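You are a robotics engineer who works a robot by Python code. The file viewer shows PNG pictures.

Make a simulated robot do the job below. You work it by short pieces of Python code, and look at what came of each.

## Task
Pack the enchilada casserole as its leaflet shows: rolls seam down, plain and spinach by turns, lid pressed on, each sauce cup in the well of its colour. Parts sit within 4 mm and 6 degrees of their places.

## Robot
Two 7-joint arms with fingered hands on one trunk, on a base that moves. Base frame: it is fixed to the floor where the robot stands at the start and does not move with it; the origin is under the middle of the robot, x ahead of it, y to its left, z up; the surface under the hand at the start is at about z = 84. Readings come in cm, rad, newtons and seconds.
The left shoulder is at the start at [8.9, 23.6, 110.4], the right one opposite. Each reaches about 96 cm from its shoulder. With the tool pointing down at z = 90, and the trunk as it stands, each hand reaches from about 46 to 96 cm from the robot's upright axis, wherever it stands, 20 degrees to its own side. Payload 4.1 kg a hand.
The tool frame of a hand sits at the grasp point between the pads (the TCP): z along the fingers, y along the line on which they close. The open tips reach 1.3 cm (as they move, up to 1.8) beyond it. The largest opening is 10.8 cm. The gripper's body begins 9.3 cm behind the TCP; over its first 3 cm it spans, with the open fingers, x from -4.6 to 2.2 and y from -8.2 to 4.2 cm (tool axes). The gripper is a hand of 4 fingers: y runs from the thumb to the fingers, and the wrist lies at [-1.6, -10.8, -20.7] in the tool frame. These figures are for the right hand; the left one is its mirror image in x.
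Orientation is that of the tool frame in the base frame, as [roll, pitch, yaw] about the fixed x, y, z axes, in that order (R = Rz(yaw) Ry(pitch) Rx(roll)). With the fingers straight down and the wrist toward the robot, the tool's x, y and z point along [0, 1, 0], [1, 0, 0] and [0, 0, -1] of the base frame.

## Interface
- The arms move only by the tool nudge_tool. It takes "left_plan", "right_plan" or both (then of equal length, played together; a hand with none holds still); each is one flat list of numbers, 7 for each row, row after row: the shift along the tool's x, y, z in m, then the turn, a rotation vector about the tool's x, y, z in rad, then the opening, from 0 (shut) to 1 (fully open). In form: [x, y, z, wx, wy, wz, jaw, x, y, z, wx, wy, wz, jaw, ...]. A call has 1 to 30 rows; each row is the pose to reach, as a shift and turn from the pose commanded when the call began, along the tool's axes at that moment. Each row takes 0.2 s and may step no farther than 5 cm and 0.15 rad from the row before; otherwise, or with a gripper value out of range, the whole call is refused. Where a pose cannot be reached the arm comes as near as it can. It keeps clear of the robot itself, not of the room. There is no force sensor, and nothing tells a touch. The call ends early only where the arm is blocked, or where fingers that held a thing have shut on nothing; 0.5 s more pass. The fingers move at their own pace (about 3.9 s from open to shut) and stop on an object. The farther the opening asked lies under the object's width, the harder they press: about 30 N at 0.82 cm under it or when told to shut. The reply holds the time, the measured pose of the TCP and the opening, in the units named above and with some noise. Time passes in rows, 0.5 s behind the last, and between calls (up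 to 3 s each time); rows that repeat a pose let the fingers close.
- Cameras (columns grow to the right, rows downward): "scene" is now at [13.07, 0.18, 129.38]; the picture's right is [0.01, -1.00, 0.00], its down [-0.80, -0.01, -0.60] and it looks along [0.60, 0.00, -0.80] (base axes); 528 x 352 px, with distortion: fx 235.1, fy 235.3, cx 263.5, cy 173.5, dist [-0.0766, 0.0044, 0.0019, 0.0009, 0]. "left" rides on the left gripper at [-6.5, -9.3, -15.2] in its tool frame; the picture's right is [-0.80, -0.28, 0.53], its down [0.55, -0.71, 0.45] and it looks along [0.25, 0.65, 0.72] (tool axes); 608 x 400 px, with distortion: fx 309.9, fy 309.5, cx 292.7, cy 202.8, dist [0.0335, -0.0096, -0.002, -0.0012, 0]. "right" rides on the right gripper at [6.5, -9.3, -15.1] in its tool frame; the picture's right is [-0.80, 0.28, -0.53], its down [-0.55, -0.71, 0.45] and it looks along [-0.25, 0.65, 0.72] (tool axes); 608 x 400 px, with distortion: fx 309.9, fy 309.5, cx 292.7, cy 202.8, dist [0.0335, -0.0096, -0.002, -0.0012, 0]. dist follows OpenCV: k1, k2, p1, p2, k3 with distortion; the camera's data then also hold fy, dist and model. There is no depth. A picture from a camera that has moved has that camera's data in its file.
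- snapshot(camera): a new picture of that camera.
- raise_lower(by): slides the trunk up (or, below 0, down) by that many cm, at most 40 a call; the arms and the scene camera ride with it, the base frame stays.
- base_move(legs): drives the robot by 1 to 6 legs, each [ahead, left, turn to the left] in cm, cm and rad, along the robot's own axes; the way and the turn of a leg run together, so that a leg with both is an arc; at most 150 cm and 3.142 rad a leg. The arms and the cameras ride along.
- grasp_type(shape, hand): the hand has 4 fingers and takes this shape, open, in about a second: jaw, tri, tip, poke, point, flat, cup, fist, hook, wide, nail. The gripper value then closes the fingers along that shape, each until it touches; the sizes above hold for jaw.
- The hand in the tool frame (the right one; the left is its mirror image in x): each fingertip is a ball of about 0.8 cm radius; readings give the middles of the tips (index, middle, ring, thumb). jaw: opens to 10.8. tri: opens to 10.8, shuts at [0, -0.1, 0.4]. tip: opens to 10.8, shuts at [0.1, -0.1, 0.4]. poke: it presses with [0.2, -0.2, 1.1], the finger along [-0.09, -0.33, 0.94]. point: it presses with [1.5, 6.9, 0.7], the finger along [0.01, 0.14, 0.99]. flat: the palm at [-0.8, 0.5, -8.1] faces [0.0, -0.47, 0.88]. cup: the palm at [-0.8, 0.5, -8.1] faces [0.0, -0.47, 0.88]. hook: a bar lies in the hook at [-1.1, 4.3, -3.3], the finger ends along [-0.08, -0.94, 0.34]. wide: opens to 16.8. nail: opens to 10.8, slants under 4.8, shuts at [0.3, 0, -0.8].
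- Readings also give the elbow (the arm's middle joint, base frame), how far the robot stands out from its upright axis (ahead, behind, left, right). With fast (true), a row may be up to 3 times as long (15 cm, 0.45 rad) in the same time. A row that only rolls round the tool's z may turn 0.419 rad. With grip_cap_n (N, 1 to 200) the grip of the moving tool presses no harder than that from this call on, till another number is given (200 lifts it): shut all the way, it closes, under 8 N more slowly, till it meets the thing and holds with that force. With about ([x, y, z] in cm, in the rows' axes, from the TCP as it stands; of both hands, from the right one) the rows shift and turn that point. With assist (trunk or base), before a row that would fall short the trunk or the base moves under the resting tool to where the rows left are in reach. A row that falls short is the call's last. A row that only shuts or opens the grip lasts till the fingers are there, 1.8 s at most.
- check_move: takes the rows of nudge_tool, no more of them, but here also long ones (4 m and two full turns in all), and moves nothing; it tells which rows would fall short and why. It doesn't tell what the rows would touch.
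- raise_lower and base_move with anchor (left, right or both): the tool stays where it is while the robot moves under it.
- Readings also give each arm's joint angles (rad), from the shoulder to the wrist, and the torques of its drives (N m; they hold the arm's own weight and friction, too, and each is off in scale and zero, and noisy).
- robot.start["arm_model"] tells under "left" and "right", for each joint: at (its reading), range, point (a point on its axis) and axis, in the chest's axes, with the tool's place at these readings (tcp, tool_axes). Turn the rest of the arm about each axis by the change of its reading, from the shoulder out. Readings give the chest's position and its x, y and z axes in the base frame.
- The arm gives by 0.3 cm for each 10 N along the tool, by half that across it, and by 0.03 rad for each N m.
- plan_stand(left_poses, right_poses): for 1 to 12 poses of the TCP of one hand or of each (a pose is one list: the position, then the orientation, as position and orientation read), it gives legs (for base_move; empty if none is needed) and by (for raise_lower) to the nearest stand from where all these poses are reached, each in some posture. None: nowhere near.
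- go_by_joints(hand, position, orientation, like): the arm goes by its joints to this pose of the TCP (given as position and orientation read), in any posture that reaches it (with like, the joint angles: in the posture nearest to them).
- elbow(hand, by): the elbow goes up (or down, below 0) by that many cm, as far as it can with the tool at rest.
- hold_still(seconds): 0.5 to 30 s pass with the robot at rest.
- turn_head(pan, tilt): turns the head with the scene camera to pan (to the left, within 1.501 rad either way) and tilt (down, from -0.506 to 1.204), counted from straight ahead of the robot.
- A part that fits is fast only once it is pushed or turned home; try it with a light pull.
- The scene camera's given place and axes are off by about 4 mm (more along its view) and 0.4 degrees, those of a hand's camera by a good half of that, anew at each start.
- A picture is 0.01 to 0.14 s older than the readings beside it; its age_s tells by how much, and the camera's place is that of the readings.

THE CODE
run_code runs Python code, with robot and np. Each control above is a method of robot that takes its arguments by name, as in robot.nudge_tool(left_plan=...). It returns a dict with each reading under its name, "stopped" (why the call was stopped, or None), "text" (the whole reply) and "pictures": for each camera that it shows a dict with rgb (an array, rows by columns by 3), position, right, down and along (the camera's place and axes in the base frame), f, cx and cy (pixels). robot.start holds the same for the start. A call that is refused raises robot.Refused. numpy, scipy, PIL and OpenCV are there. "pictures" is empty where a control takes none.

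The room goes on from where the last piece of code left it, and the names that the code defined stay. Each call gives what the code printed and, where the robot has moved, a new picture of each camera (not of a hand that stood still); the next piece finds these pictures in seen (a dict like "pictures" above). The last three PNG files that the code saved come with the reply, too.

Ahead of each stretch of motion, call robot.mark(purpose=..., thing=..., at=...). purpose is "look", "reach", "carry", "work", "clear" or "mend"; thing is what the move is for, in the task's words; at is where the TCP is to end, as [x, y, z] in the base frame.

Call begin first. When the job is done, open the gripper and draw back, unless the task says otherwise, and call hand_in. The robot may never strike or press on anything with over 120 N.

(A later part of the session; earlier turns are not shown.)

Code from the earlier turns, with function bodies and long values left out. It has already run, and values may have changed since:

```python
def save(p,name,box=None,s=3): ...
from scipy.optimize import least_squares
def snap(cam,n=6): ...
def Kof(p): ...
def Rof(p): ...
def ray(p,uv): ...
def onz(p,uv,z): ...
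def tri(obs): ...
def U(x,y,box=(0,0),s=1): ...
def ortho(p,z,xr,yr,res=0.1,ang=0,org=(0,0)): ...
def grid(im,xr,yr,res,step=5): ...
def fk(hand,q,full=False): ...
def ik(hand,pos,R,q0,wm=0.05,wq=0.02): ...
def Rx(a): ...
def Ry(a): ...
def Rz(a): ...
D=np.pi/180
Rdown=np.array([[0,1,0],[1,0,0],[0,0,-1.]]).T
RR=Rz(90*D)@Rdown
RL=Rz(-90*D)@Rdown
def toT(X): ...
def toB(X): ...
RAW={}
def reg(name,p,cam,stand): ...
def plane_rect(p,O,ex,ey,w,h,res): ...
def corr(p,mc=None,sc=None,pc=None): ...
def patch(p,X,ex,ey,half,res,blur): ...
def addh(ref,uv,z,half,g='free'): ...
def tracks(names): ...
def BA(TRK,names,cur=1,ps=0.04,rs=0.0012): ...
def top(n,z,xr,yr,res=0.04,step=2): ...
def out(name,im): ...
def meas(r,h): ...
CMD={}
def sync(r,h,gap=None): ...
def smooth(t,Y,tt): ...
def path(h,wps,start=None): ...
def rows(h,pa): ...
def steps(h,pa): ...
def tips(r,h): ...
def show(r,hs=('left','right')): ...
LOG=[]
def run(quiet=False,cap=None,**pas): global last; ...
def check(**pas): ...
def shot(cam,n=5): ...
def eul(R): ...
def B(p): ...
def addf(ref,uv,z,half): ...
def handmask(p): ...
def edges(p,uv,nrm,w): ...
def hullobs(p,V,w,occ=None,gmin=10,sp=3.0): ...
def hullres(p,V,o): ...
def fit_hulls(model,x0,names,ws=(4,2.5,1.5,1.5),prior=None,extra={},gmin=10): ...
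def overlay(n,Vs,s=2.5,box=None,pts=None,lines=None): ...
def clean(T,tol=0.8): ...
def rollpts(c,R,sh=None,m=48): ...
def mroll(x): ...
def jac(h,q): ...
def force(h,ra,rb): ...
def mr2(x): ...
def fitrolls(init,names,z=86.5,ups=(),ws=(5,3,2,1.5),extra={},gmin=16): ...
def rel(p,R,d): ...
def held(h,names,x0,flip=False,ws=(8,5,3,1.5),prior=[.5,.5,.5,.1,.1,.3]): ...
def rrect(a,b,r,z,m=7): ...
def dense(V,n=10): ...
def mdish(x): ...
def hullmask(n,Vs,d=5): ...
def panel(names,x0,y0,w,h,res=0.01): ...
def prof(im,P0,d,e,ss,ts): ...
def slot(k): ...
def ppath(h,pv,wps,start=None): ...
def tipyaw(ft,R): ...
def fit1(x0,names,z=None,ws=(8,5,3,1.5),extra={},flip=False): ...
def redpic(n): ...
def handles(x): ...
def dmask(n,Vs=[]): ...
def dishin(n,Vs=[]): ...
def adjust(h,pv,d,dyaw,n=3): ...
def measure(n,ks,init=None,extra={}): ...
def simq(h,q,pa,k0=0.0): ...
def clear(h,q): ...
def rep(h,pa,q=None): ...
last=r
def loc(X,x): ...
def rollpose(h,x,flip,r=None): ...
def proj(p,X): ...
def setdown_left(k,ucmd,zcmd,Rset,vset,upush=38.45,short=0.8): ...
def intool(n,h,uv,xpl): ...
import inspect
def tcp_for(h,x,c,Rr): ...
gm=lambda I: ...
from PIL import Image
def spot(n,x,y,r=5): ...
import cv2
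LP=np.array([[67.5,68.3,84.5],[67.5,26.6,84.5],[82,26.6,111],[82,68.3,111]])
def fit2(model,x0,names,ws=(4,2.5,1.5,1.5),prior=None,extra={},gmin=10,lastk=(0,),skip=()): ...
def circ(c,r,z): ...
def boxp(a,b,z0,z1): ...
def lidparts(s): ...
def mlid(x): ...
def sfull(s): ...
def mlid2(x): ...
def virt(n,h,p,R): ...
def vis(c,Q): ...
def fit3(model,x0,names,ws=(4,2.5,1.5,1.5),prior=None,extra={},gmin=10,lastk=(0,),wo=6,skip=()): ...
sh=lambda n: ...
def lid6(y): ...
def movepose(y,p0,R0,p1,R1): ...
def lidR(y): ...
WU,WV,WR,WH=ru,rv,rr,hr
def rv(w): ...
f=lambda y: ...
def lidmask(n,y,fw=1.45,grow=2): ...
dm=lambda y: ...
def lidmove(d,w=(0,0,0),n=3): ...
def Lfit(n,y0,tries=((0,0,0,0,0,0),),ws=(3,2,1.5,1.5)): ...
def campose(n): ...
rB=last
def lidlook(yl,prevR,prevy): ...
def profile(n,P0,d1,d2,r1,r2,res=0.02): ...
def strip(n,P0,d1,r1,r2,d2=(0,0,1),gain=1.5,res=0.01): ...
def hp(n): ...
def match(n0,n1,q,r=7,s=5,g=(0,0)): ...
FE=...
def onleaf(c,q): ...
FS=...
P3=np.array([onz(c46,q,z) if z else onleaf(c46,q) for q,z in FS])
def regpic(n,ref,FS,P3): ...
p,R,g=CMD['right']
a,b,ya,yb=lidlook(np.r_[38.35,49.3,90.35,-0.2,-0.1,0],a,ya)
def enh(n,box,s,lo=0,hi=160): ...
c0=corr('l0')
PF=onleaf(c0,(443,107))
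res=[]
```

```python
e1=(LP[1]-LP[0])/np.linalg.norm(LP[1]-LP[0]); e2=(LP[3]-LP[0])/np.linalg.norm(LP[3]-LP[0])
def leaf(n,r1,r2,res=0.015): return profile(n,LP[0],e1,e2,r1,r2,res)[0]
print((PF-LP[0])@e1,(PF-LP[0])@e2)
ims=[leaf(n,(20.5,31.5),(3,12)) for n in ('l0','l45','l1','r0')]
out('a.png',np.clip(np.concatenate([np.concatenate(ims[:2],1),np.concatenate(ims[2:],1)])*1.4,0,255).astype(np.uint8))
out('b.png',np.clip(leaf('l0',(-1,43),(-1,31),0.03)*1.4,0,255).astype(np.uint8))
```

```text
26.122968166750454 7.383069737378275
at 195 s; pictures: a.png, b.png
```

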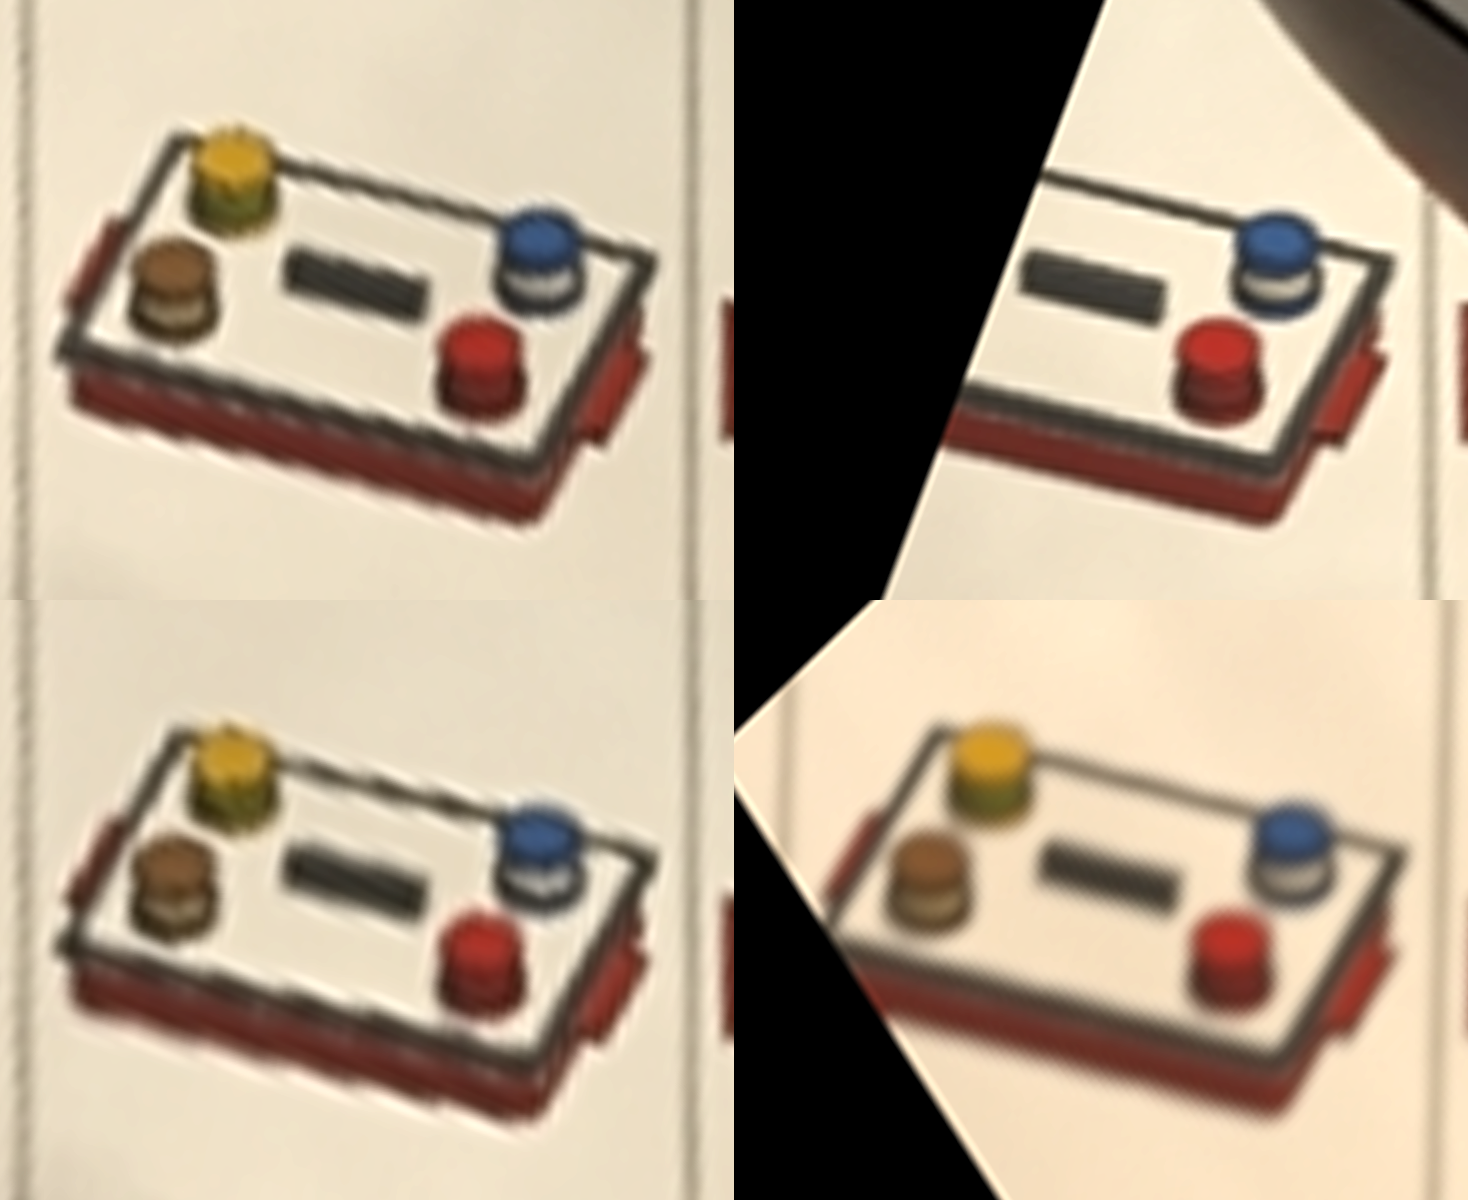

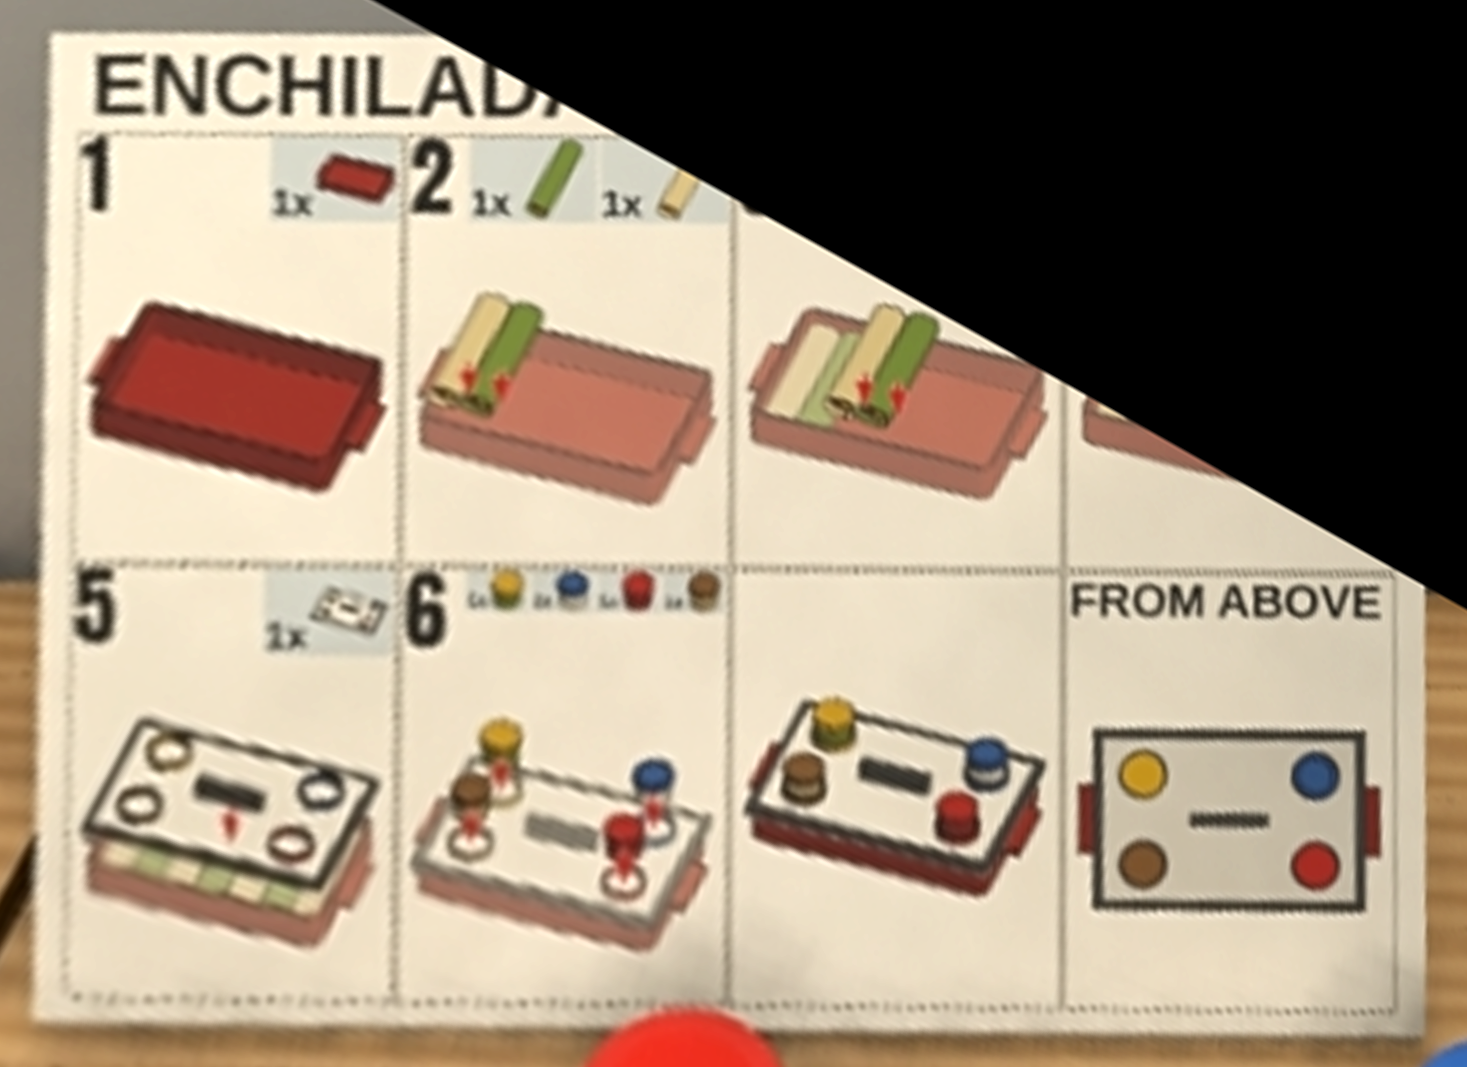

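```python
from scipy.ndimage import map_coordinates, gaussian_filter1d
def eline(I,x0,x1,y0,sl,w=14,kind='edge'):
    xs=np.arange(x0,x1,1.); dd=np.arange(-w,w,0.25); Y=y0+sl*(xs-x0)
    pr=map_coordinates(I,[Y[None]+dd[:,None],np.broadcast_to(xs,(len(dd),len(xs)))],order=1).mean(1)
    if kind=='edge': k=abs(gaussian_filter1d(pr,6,order=1)).argmax()
    else: k=gaussian_filter1d(pr,6).argmin()
    return y0+dd[k]
for n in ('l0','l1','l2'):
    I=leaf(n,(-1,43),(-1,31),0.03)[...,1].astype(float); sl=0.267
    g0=[eline(I,130,260,133,0,30,'line'),eline(I,130,370,566,0,25,'line')]; g1=[eline(I,780,1020,571,0,25,'line'),eline(I,800,1020,1007,0,16,'line')]
    o1=np.mean(g0)-349.5; o7=np.mean(g1)-789
    f1=eline(I,180,300,308+o1,sl); n1=eline(I,180,300,456+o1,sl)
    f7=eline(I,870,955,720+o7,sl,kind='line'); n7=eline(I,870,955,870+o7,sl)
    s=7.5; k=np.sin(35*D)/np.cos(25*D); cz=np.cos(35*D)
    h1=(n1-f1)/s*434/(g0[1]-g0[0]); h7=(n7-f7)/s*434/(g1[1]-g1[0])
    # far edge: bare rim's outer edge (rounded, drawn with an outline) against the middle of the lid's frame
    print(n,np.round(g0,1),np.round(g1,1),round(h1,2),round(h7,2),'lid top over rim %.2f'%(((h7-(11.58-0.58)*k)-(h1-11.25*k+0.08-0.1))/cz),'dish height %.2f'%((h1-22.5*k)/cz))
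```

```text
l0 [108.5 564.5] [ 569.5 1007.2] 18.84 19.83 lid top over rim 1.42 dish height 5.62
l1 [103.  561.5] [ 567.2 1007. ] 18.77 19.84 lid top over rim 1.52 dish height 5.53
l2 [103.  560.8] [ 566.5 1006.8] 18.77 19.72 lid top over rim 1.37 dish height 5.53
at 195 s; pictures: none, as the robot has not moved
```

```python
for n in ('l0','l1','l2'):
    I=leaf(n,(-1,43),(-1,31),0.03)[...,1].astype(float); sl=0.267
    g0=[eline(I,130,260,131,0,9,'line'),eline(I,130,370,566,0,25,'line')]; g1=[eline(I,780,1020,571,0,25,'line'),eline(I,800,1020,1007,0,16,'line')]
    o1=np.mean(g0)-349.5; o7=np.mean(g1)-789
    f1=eline(I,180,300,308+o1,sl); n1=eline(I,180,300,456+o1,sl)
    f7=eline(I,870,955,720+o7,sl,kind='line'); n7=eline(I,870,955,870+o7,sl)
    h1=(n1-f1)/s*434/(g0[1]-g0[0]); h7=(n7-f7)/s*434/(g1[1]-g1[0])
    print(n,np.round(g0,1),np.round(g1,1),round(h1,2),round(h7,2),'lid top over rim %.2f'%(((h7-(11.58-0.58)*k)-(h1-11.25*k+0.08-0.1))/cz),'dish height %.2f'%((h1-22.5*k)/cz))
```

```text
l0 [133.8 564.5] [ 569.5 1007.2] 20.18 19.83 lid top over rim -0.22 dish height 7.26
l1 [128.  561.5] [ 567.2 1007. ] 20.22 19.84 lid top over rim -0.25 dish height 7.30
l2 [127.  560.8] [ 566.5 1006.8] 20.11 19.72 lid top over rim -0.27 dish height 7.17
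at 195 s; pictures: none, as the robot has not moved
```

```python
def contour(I,box,up=4):
    J=cv2.resize(I[box[1]:box[3],box[0]:box[2]],None,fx=up,fy=up,interpolation=cv2.INTER_CUBIC); J=cv2.GaussianBlur(J,(0,0),3)
    bg=np.percentile(J,85); m=(J<(bg+35)/2+3).astype(np.uint8); m=cv2.morphologyEx(m,cv2.MORPH_CLOSE,np.ones((5,5)))
    cs=max(cv2.findContours(m,cv2.RETR_EXTERNAL,cv2.CHAIN_APPROX_NONE)[0],key=cv2.contourArea)[::6,0]
    return (cs+.5)/up-.5+box[:2]
def sdist(P,Hl):
    A_=Hl; B_=np.roll(Hl,-1,0); E=B_-A_; t=np.clip(((P[:,None]-A_)*E).sum(2)/((E*E).sum(1)+1e-12),0,1)
    d=np.linalg.norm(P[:,None]-A_-t[...,None]*E,axis=2).min(1); cr=E[:,0]*(P[:,None,1]-A_[:,1])-E[:,1]*(P[:,None,0]-A_[:,0])
    return np.where((cr>=0).all(1)|(cr<=0).all(1),-d,d)
def draw(parts,s,az,el,tx,ty,asp,shr):
    o=[]
    for V in parts:
        X=-V[:,1]*np.cos(az*D)+V[:,0]*np.sin(az*D); Y=(V[:,1]*np.sin(az*D)+V[:,0]*np.cos(az*D))*np.sin(el*D)+V[:,2]*np.cos(el*D)
        q=np.c_[tx+s*X+shr*s*Y,ty-s*asp*Y]; o.append(q[cv2.convexHull(q.astype(np.float32),returnPoints=False).ravel()])
    return o
dishP=[np.concatenate([rrect(11.25-.25+.25*np.cos(t),17.27-.25+.25*np.cos(t),1.7,z) for t in (0,.5,1,1.57) for z in (-.25+.25*np.sin(t),-5.4+.25-.25*np.sin(t))]),boxp(4.5,19.6,-2.6,-1.9)]
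def fullP(dz): return dishP+[boxp(11.58,17.61,dz-1.38,dz)]+[np.r_[circ((WU,sv*WV),2.7,dz+3.6),circ((WU,sv*WV),2.7,dz+4.4)] for sv in(-1,1)]
for n in ('l0','l1','l2'):
    Ic=leaf(n,(-1,43),(-1,31),0.03); I=Ic[...,2].astype(np.float32)
    C1=contour(I,(80,280,396,510)); C7=contour(I,(738,680,1056,910))
    hl=cv2.convexHull(C7.astype(np.float32))[:,0]; C7=C7[sdist(C7,hl)>-12]
    def f(x):
        r=np.r_[np.min([sdist(C1,h_) for h_ in draw(dishP,x[0],x[6],x[7],x[1],x[2],0.995,x[10])],0),np.min([sdist(C7,h_) for h_ in draw(fullP(x[9]),x[3],x[6],x[7],x[4],x[5],1.0,x[11])],0)]-x[8]
        return r
    so=least_squares(f,[7.5,238,380,7.2,895,790,25,37,0,0.6,0,0],loss='cauchy',f_scale=0.7); print(n,so.x,np.median(abs(so.fun)))
    x=so.x; im=cv2.resize(Ic,None,fx=2,fy=2)
    for h_ in draw(dishP,x[0],x[6],x[7],x[1],x[2],0.995,x[10])+draw(fullP(x[9]),x[3],x[6],x[7],x[4],x[5],1.0,x[11]): cv2.polylines(im,[(h_*2+.5).round().astype(np.int32)],True,(0,255,255),1)
    if n=='l0': out('a.png',np.concatenate([im[560:1020,150:800],im[1360:1820,1470:2120]],1))
```

```text
l0 [  7.36 236.08 381.84   7.25 894.8  787.19  20.64  42.6    1.67   0.65   0.01  -0.01] 0.42728686295998575
l1 [  7.36 235.45 378.     7.22 894.53 786.36  20.9   42.6    2.14   0.76   0.    -0.01] 0.6074060194382689
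l2 [  7.6  228.19 375.65   7.33 893.45 786.45  20.89  42.68   0.31   0.95  -0.03  -0.01] 0.6260193718859994
at 195 s; pictures: a.png
```

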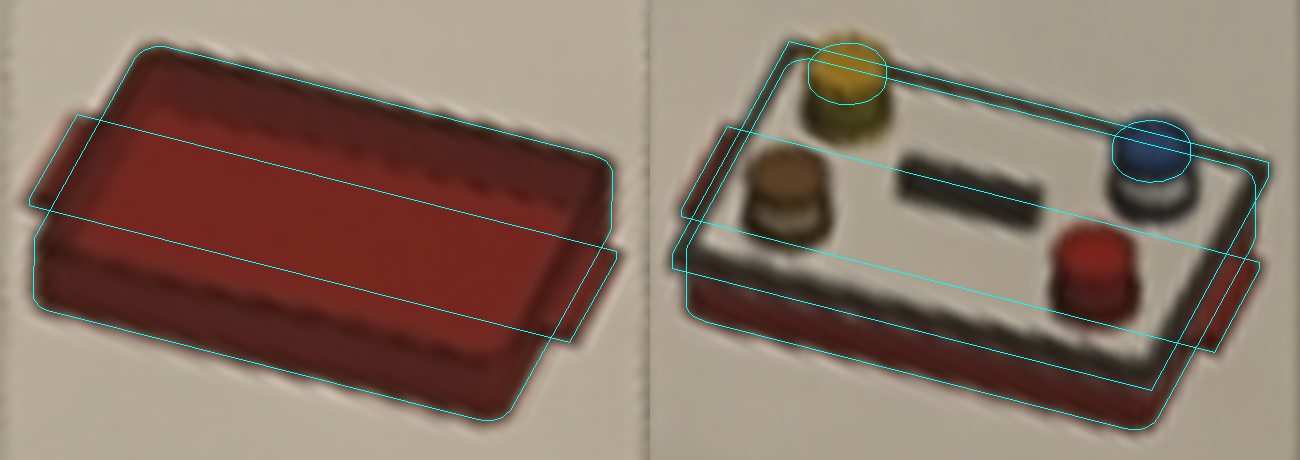

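```python
def cupparts(sc_):
    rb,rt,hc,rc,tc=sc_
    return [np.r_[circ((0,0),rb,0.1),circ((0,0),rb-.1,0),circ((0,0),rt,hc-tc)],np.r_[circ((0,0),rc,hc-tc),circ((0,0),rc,hc-.1),circ((0,0),rc-.1,hc)]]
mc=lambda x:[V+x[:3] for V in cupparts(x[3:])]
x0=np.r_[82.3,8.2,84.0,2.1,2.5,4.8,2.7,0.9]
xy,OF=fit3(mc,x0,['r25','r26','r2','r0','sc21'],ws=(6,4,3,2,1.5),gmin=8); print('yellow',xy)
def crop(n,Vs,r=50,s=4):
    q=proj(corr(n),np.concatenate(Vs).mean(0)[None])[0].round().astype(int); return overlay(n,Vs,s,(q[0]-r,q[1]-r,q[0]+r,q[1]+r))
row1=[crop(n,[V+OF[n] for V in mc(xy)]) for n in ('r25','r26','r0')]
xr_,OF=fit3(mc,np.r_[62.3,48.2,84,xy[3:]],['r34','r29','l0','l1','l24','sc21'],ws=(6,4,3,2,1.5),gmin=8); print('red',xr_)
row2=[crop(n,[V+OF[n] for V in mc(xr_)]) for n in ('r34','l0','l24')]
out('a.png',np.concatenate([np.concatenate(row1,1),np.concatenate(row2,1)]))
# inner radius of the wells
R_=lidR(ya); c=corr(a)
out('b.png',overlay(a,[],5,(110,50,250,170),lines=[np.r_[circ((WU,WV),r,z),circ((WU,WV),r,z)[:1]]@R_.T+ya[:3] for r,z in((2.6,WH),(2.6,0))]))
```

```text
{'r25': (0.07, [0.07, 0.02, 0.08]), 'r26': (0.1, [0.04, -0.12, -0.02]), 'r2': (0.12, [-0.05, 0.02, -0.04]), 'r0': (0.07, [-0.07, 0.02, -0.02]), 'sc21': (0.2, [0.02, 0.05, 0.01])}
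yellow [82.62  8.43 83.63  2.43  2.52  4.74  2.89  0.1 ]
{'r34': (0.13, [0.04, -0.11, 0.02]), 'r29': (0.14, [0.03, 0.01, -0.02]), 'l0': (0.11, [0.04, 0.12, 0.04]), 'l1': (0.13, [0.02, 0.13, 0.04]), 'l24': (0.12, [-0.1, -0.12, -0.03]), 'sc21': (0.38, [-0.04, -0.03, -0.05])}
red [62.63 48.18 83.68  2.44  2.5   4.67  2.84  0.1 ]
at 195 s; pictures: a.png, b.png
```

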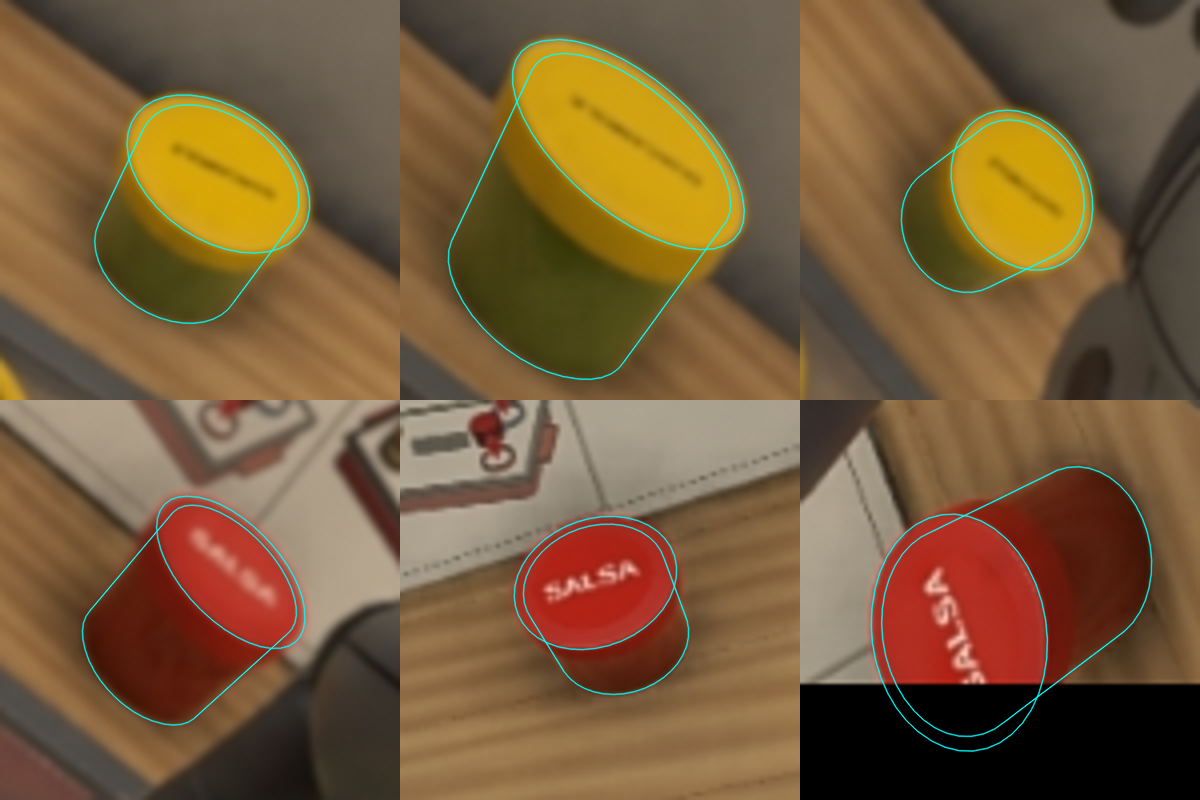

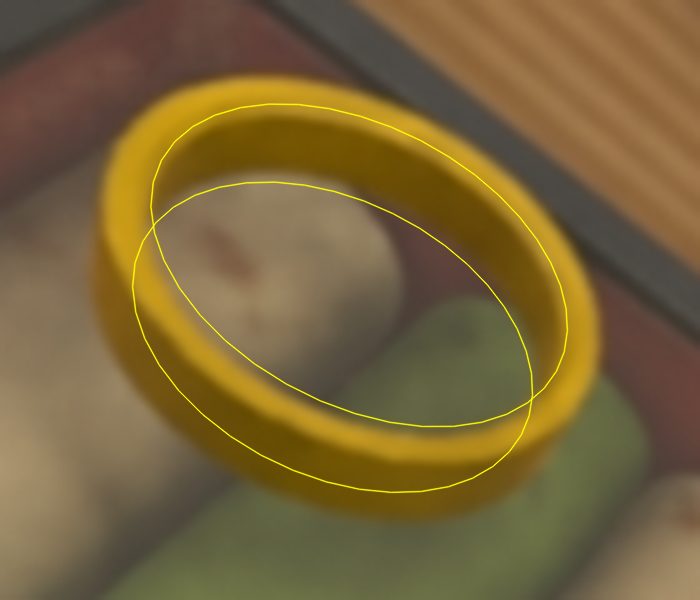

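```python
pri=[.05,.05,5,.05,.05,.05,.05,300]
xy,OF1=fit3(mc,np.r_[82.5,8.35,83.95,2.4,2.5,4.5,2.85,1.1],['r25','r26','r2','r0','sc21'],ws=(2.5,2,1.5),gmin=8,prior=pri); print('yellow',xy)
xr_,OF2=fit3(mc,np.r_[62.55,48.2,83.95,2.4,2.5,4.5,2.85,1.1],['r34','r29','l0','l1','l24','sc21'],ws=(2.5,2,1.5),gmin=8,prior=pri); print('red',xr_)
SCUP=(xy[3:]+xr_[3:])/2; CP=cupparts(SCUP); ZT=(xy[2]+xr_[2])/2
m3=lambda x:[V+x[:3] for V in CP]
xb,OF3=fit3(m3,np.r_[61.8,26.5,ZT],['r2','r1','l1','l46','sc21'],ws=(6,4,2.5,1.5),gmin=8,prior=[.05,.05,5]); print('blue',xb)
xg,OF4=fit3(m3,np.r_[82.5,-15.5,ZT],['l45','l46','l53','l30','sc19'],ws=(6,4,2.5,1.5),gmin=8,prior=[.05,.05,5]); print('brown',xg)
rows_=[[crop(n,[V+OF1[n] for V in mc(xy)]) for n in ('r25','r26')]+[crop('l24',[V+OF2['l24'] for V in mc(xr_)])],[crop(n,[V+OF3[n] for V in m3(xb)]) for n in ('r2',)]+[crop(n,[V+OF4[n] for V in m3(xg)],25,8) for n in ('l46','sc19')]]
out('a.png',np.concatenate([np.concatenate(r_,1) for r_ in rows_]))
print('wall',[onz(corr('r25'),q,84.0) for q in ((100,27),(180,82),(300,167))],[onz(corr('l46'),q,84.0) for q in ((94,10),(95,95))])
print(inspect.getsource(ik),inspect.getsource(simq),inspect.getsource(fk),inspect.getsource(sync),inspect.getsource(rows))
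```

```text
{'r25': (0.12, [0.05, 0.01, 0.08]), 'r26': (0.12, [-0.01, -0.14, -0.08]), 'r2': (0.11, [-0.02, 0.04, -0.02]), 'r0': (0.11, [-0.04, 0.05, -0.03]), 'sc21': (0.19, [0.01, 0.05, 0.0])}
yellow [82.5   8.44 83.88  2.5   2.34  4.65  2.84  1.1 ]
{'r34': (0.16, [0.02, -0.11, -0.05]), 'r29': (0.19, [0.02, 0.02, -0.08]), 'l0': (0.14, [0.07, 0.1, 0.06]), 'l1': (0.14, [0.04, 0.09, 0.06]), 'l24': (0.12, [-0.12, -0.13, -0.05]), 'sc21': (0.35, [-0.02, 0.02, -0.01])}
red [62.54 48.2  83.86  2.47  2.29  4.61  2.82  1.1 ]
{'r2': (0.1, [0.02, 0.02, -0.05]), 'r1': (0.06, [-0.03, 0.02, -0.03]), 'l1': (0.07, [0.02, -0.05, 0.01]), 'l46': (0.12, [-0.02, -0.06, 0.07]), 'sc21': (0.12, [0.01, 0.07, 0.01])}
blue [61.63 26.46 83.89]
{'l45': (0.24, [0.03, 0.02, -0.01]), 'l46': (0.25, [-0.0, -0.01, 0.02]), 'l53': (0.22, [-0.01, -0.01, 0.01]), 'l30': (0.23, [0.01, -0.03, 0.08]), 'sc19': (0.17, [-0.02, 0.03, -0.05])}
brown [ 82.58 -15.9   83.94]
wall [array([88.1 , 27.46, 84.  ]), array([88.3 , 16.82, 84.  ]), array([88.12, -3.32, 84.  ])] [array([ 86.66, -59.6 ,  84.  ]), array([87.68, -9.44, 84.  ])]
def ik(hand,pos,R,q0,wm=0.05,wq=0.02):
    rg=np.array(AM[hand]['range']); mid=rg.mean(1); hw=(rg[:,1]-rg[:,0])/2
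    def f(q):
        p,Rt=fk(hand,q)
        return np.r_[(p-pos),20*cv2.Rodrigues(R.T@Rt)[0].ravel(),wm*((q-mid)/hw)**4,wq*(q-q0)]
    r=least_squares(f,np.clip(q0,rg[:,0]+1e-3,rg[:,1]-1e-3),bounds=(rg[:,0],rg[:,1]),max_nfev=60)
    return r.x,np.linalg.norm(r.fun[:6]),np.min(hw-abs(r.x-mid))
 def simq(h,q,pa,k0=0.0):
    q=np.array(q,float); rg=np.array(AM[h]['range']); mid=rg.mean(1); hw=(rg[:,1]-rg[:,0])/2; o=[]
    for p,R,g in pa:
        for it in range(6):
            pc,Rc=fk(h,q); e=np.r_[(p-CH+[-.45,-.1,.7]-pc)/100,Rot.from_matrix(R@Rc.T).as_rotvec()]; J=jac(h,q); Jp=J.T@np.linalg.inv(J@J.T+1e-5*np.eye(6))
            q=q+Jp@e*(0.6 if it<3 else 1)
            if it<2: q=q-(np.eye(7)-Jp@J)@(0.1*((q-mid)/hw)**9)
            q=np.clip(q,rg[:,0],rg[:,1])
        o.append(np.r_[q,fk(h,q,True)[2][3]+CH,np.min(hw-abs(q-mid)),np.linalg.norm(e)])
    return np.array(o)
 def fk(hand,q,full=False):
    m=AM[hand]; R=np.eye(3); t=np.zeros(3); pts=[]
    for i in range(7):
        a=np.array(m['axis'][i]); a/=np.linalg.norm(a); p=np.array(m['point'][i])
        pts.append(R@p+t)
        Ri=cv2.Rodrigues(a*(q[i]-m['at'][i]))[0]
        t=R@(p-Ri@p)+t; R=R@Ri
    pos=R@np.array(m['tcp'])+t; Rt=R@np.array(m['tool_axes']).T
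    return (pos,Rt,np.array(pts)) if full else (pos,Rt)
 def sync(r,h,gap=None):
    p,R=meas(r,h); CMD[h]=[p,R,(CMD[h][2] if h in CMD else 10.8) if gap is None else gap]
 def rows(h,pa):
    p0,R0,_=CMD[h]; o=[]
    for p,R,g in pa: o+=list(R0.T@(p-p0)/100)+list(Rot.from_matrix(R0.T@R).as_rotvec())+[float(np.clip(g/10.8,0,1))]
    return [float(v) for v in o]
at 195 s; pictures: a.png
```

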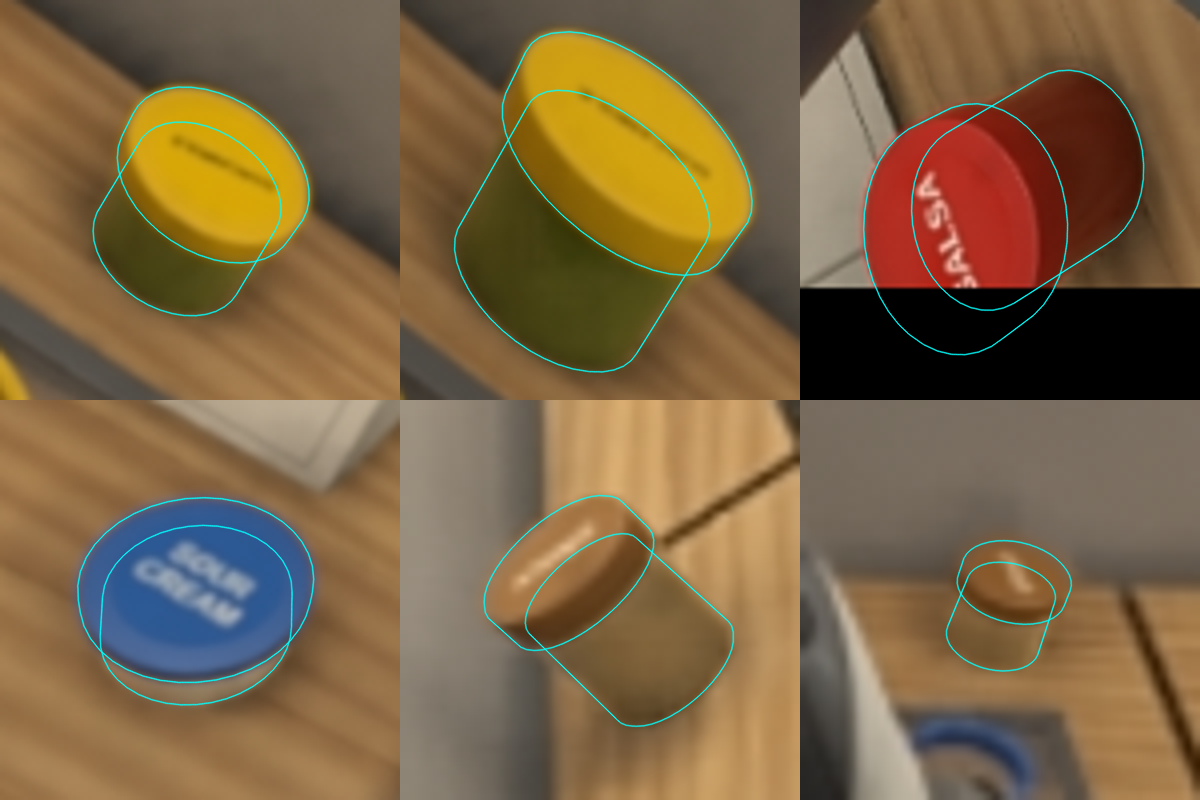

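```python
SCUP=np.array([2.43,2.43,4.57,2.82,1.1]); CP=cupparts(SCUP); ZT=83.93
CUP={'yellow':np.r_[82.5,8.42,ZT],'red':np.r_[62.54,48.2,ZT],'blue':np.r_[61.63,26.46,ZT],'brown':np.r_[82.55,-15.85,ZT]}
YLID=np.r_[38.36,49.27,90.24,-0.15,0,0]
p,R,g=CMD['right']
robot.mark(purpose='clear',thing='lid',at=B(p+[1,-1,5]))
pr=path('right',[(p+[0,0,-0.2],None,None,1),(None,None,None,3),(p+[0,0,2.5],None,None,3),(p+[1,-1,5],None,None,2)])
for w in pr: w[2]=3.2
run(right=pr)
for h in('right','left'):
    last=robot.grasp_type(shape='tri',hand=h); LOG.append(last); CMD[h][2]=10.8
print(last['text'][:300]); show(last,['left','right'])
GL=Ry(-12*D)@Rz(5*D)@RL; GR=Ry(-12*D)@Rz(-5*D)@RR
def cupgrip(c,R,hz=3.92): return c+[0,0,hz]-R@[0,0,0.38]
gl=cupgrip(CUP['red'],GL); gr=cupgrip(CUP['blue'],GR); print(gl,gr)
pl=path('left',[(gl+[-1.5,1,9],GL,7.4,15),(gl+[-0.3,0,4.5],None,None,4)])
pr=path('right',[(gr+[-1.5,0,9],GR,7.4,15),(gr+[-0.3,0,4.5],None,None,4)])
rep('left',pl+path('left',[(gl,None,None,4)],start=pl[-1])); rep('right',pr+path('right',[(gr,None,None,4)],start=pr[-1])); check(left=pl,right=pr)
```

```text
t 197.6 stopped None chest [ -9.5   22.37 129.55]
right p [39.22 48.21 97.27] err [ 0.09 -0.08  0.19] rot err [-0.08  0.02 -0.26] gap 3.37 elbow [ 34.43  12.28 125.43]
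   q [ 1.52 -0.02 -1.63  1.67  0.79 -1.55  2.09] tips [[0.77, 2.43, 0.48], [-1.02, 2.27, 0.39], [-2.93, 2.42, 0.03], [-0.26, -2.33, 0.23]]
time_s: 199.4
left_position: [71.84, 45.94, 104.79]
left_orientation: [-3.006, 0.175, -0.352]
left_finger_gap: 10.33
left_shape: tri
left_fingertips: [[-0.92, 6.11, 0.4], [0.87, 6.1, 0.42], [2.61, -0.75, -5.83], [0.64, -6.12, 0.16]]
left_joint angles: [0.949, 1.136, -0.688, 1.283, 1.899, -1.726, -1.
t 199.4 stopped None chest [ -9.51  22.4  129.55]
left p [ 51.8   67.74 104.79] err [-0.2  -0.26 -0.21] rot err [-0.23  0.03 -0.13] gap 10.33 elbow [ 22.3   75.7  125.19]
   q [ 0.95  1.14 -0.69  1.28  1.9  -1.73 -1.18] tips [[-0.92, 6.11, 0.4], [0.87, 6.1, 0.42], [2.61, -0.75, -5.83], [0.64, -6.12, 0.16]]
right p [39.23 48.22 97.24] err [ 0.11 -0.07  0.16] rot err [-0.08  0.02 -0.26] gap 10.42 elbow [ 34.43  12.28 125.43]
   q [ 1.52 -0.02 -1.63  1.67  0.79 -1.55  2.09] tips [[0.89, 6.06, 0.43], [-0.9, 6.21, 0.45], [-2.72, -0.74, -5.98], [-0.61, -6.11, 0.15]]
[62.46 48.2  88.22] [61.55 26.46 88.22]
  left q [ 0.82  0.8  -0.78  1.33  1.61 -1.05 -1.17] elbow [ 25.5   68.02 114.04] margin 0.29 err 0.000 clear 11.5
  right q [ 1.63  0.36 -2.37  1.27  0.84  0.24  0.73] elbow [ 37.55  -1.11 131.74] margin 0.16 err 0.000 clear 15.1
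left (19, np.float64(1.86), 0.038)
right (19, np.float64(2.67), 0.132)
every row is in reach
left fingertips at the last pose, as now bent (base frame): [[72.4, 18.3, 92.2], [74.1, 17.8, 92.5], [76.4, 24.5, 98.8], [77.0, 29.7, 92.4]]
right fingertips at the last pose, as now bent (base frame): [[68.5, 9.7, 92.3], [70.1, 8.9, 92.6], [67.5, 2.4, 99.1], [64.7, -2.0, 92.5]]
at 199 s; pictures: scene, right, left
```

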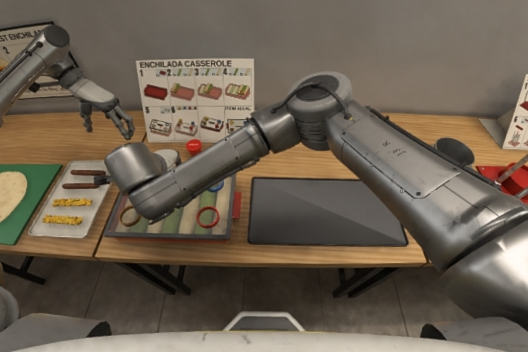

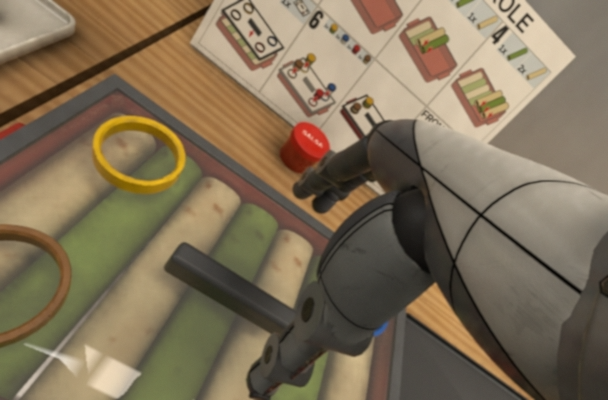

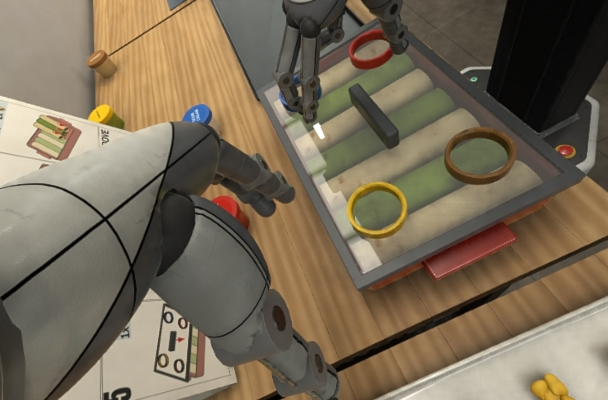

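```python
b=shot('left'); regpic(b,'l46',FS,P3); print(fit2(lid6,YLID,[b],ws=(3,2,1.5,1.5),gmin=10))
def well(k,y=None):
    y=YLID if y is None else y; su,sv={'yellow':(1,1),'blue':(1,-1),'brown':(-1,1),'red':(-1,-1)}[k]
    return y[:3]+lidR(y)@[su*WU,sv*WV,0]
for yaw in (20,35,50):
    GR=Rz(yaw*D)@Rdown; gr=cupgrip(CUP['blue'],GR)
    pr=path('right',[(gr+[-1.5,0,9],GR,7.4,15),(gr+[-0.3,0,4.5],None,None,4),(gr,None,None,4)])
    q=rep('right',pr); rep('right',path('right',[(gr+[0,0,10],None,None,4),(cupgrip(well('blue'),GR),None,None,10)],start=pr[-1]),q)
for yaw,ln in ((-85,12),(-85,0),(-65,0),(-50,0)):
    GL=Ry(-ln*D)@Rz(yaw*D)@Rdown; gl=cupgrip(CUP['red'],GL)
    pl=path('left',[(gl+[-1.5,1,9],GL,7.4,15),(gl,None,None,8)]); print(yaw,ln)
    q=rep('left',pl); rep('left',path('left',[(gl+[0,0,12],None,None,4),(cupgrip(well('red'),GL),None,None,15)],start=pl[-1]),q)
```

```text
shot l55
l55 16 pc [-0.08  0.11 -0.07] [ 0.05 -0.03  0.04] res 0.05
{'l55': (0.23, '241350')}
[38.38 49.36 90.23 -0.15 -0.25  0.04]
  right q [ 1.32  0.44 -1.72  1.44  0.67 -0.82  1.42] elbow [ 36.11  -6.69 122.07] margin 0.41 err 0.000 clear 16.8
  right q [ 1.41  0.3  -1.68  1.87  0.61 -1.29  1.77] elbow [ 36.85  -0.34 123.9 ] margin 0.64 err 0.000 clear 18.8
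  right q [ 1.34  0.47 -1.75  1.43  0.78 -0.61  1.14] elbow [ 36.2   -7.61 123.14] margin 0.41 err 0.000 clear 16.5
  right q [ 1.4   0.36 -1.69  1.88  0.6  -1.09  1.53] elbow [ 36.92  -2.63 124.33] margin 0.63 err 0.000 clear 18.2
  right q [ 1.41  0.47 -1.84  1.39  1.06 -0.4   0.75] elbow [ 36.73  -6.93 125.55] margin 0.42 err 0.000 clear 15.9
  right q [ 1.41  0.41 -1.69  1.87  0.65 -0.88  1.27] elbow [ 36.97  -4.26 125.12] margin 0.65 err 0.000 clear 16.9
-85 12
  left q [ 0.82  0.8  -0.78  1.33  1.61 -1.05 -1.17] elbow [ 25.5   68.02 114.04] margin 0.29 err 0.000 clear 11.5
  left q [ 0.39  1.1  -0.81  2.51  0.96 -1.   -0.24] elbow [ 10.6   78.12 112.92] margin 0.00 err 0.010 clear 12.4
-85 0
  left q [ 0.95  0.71 -0.82  1.05  1.73 -1.25 -1.2 ] elbow [ 29.32  64.04 115.93] margin 0.28 err 0.000 clear 7.5
  left q [ 0.55  1.13 -0.86  2.43  1.27 -1.01 -0.24] elbow [ 14.33  77.92 116.05] margin 0.09 err 0.000 clear 8.8
-65 0
  left q [ 0.86  0.8  -0.83  1.3   1.56 -1.02 -0.73] elbow [ 26.21  67.68 114.8 ] margin 0.29 err 0.000 clear 11.0
  left q [ 0.44  1.11 -0.86  2.51  0.9  -1.03  0.21] elbow [ 11.81  78.05 113.78] margin 0.01 err 0.000 clear 12.0
-50 0
  left q [ 0.81  0.85 -0.88  1.45  1.34 -0.88 -0.31] elbow [ 24.47  69.37 114.27] margin 0.30 err 0.000 clear 13.3
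  left q [ 0.39  1.07 -0.89  2.51  0.63 -1.12  0.54] elbow [ 10.78  77.45 111.82] margin 0.00 err 0.037 clear 14.4
at 199 s; pictures: none, as the robot has not moved
```

```python
GR=Rz(25*D)@Rdown; gr=cupgrip(CUP['blue'],GR); GL=Rz(-72*D)@Rdown; gl=cupgrip(CUP['red'],GL)
pl=path('left',[(gl+[-1,1,9],GL,7.2,13),(gl+[0.1,0.15,3],None,None,4)])
pr=path('right',[(gr+[-1.5,1,8],GR,7.0,13),(gr+[0,0,3],None,None,4)])
print(steps('left',pl),steps('right',pr),min(np.linalg.norm(a_[0]-b_[0]) for a_,b_ in zip(pl,pr)))
robot.mark(purpose='reach',thing='blue sour-cream cup and red salsa cup',at=B(gr))
run(left=pl,right=pr,cap=10)
a=shot('right'); b=shot('left')
def cupfit(n,c,ws=(6,4,2.5,1.5)): return fit2(m3,c,[n],ws=ws,gmin=8,prior=[.05,.05,20])
cb=cupfit(a,CUP['blue']); cr=cupfit(b,CUP['red']); print(cb,cr)
out('a.png',overlay(a,m3(cb),2,pts=tips(last,'right'))); out('b.png',overlay(b,m3(cr),2,pts=tips(last,'left')))
```

```text
(17, np.float64(2.19), 0.041) (17, np.float64(2.93), 0.041) 21.805238865224098
t 203.4 stopped None chest [ -9.35  22.26 129.67]
left p [62.54 48.28 91.1 ] err [-0.1  -0.07 -0.13] rot err [-0.3   0.26  0.17] gap 7.28 elbow [ 26.93  67.3  115.9 ]
   q [ 0.89  0.8  -0.78  1.27  1.62 -1.13 -0.86] tips [[-1.0, 4.36, 0.44], [0.93, 4.29, 0.4], [2.68, -0.79, -5.99], [0.54, -4.34, 0.39]]
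right p [61.76 26.46 91.15] err [ 0.13 -0.   -0.08] rot err [ 0.12  0.02 -0.29] gap 7.15 elbow [ 36.55  -7.38 124.77]
   q [ 1.37  0.48 -1.74  1.48  0.72 -0.76  1.36] tips [[0.93, 4.23, 0.46], [-0.95, 4.27, 0.45], [-2.71, -0.8, -5.9], [-0.56, -4.34, 0.27]]
shot r36
shot l56
{'r36': (0.22, '10')}
{'l56': (0.2, '10')}
[61.64 26.62 83.94] [62.57 48.33 83.95]
at 203 s; pictures: scene, right, left, a.png, b.png
```

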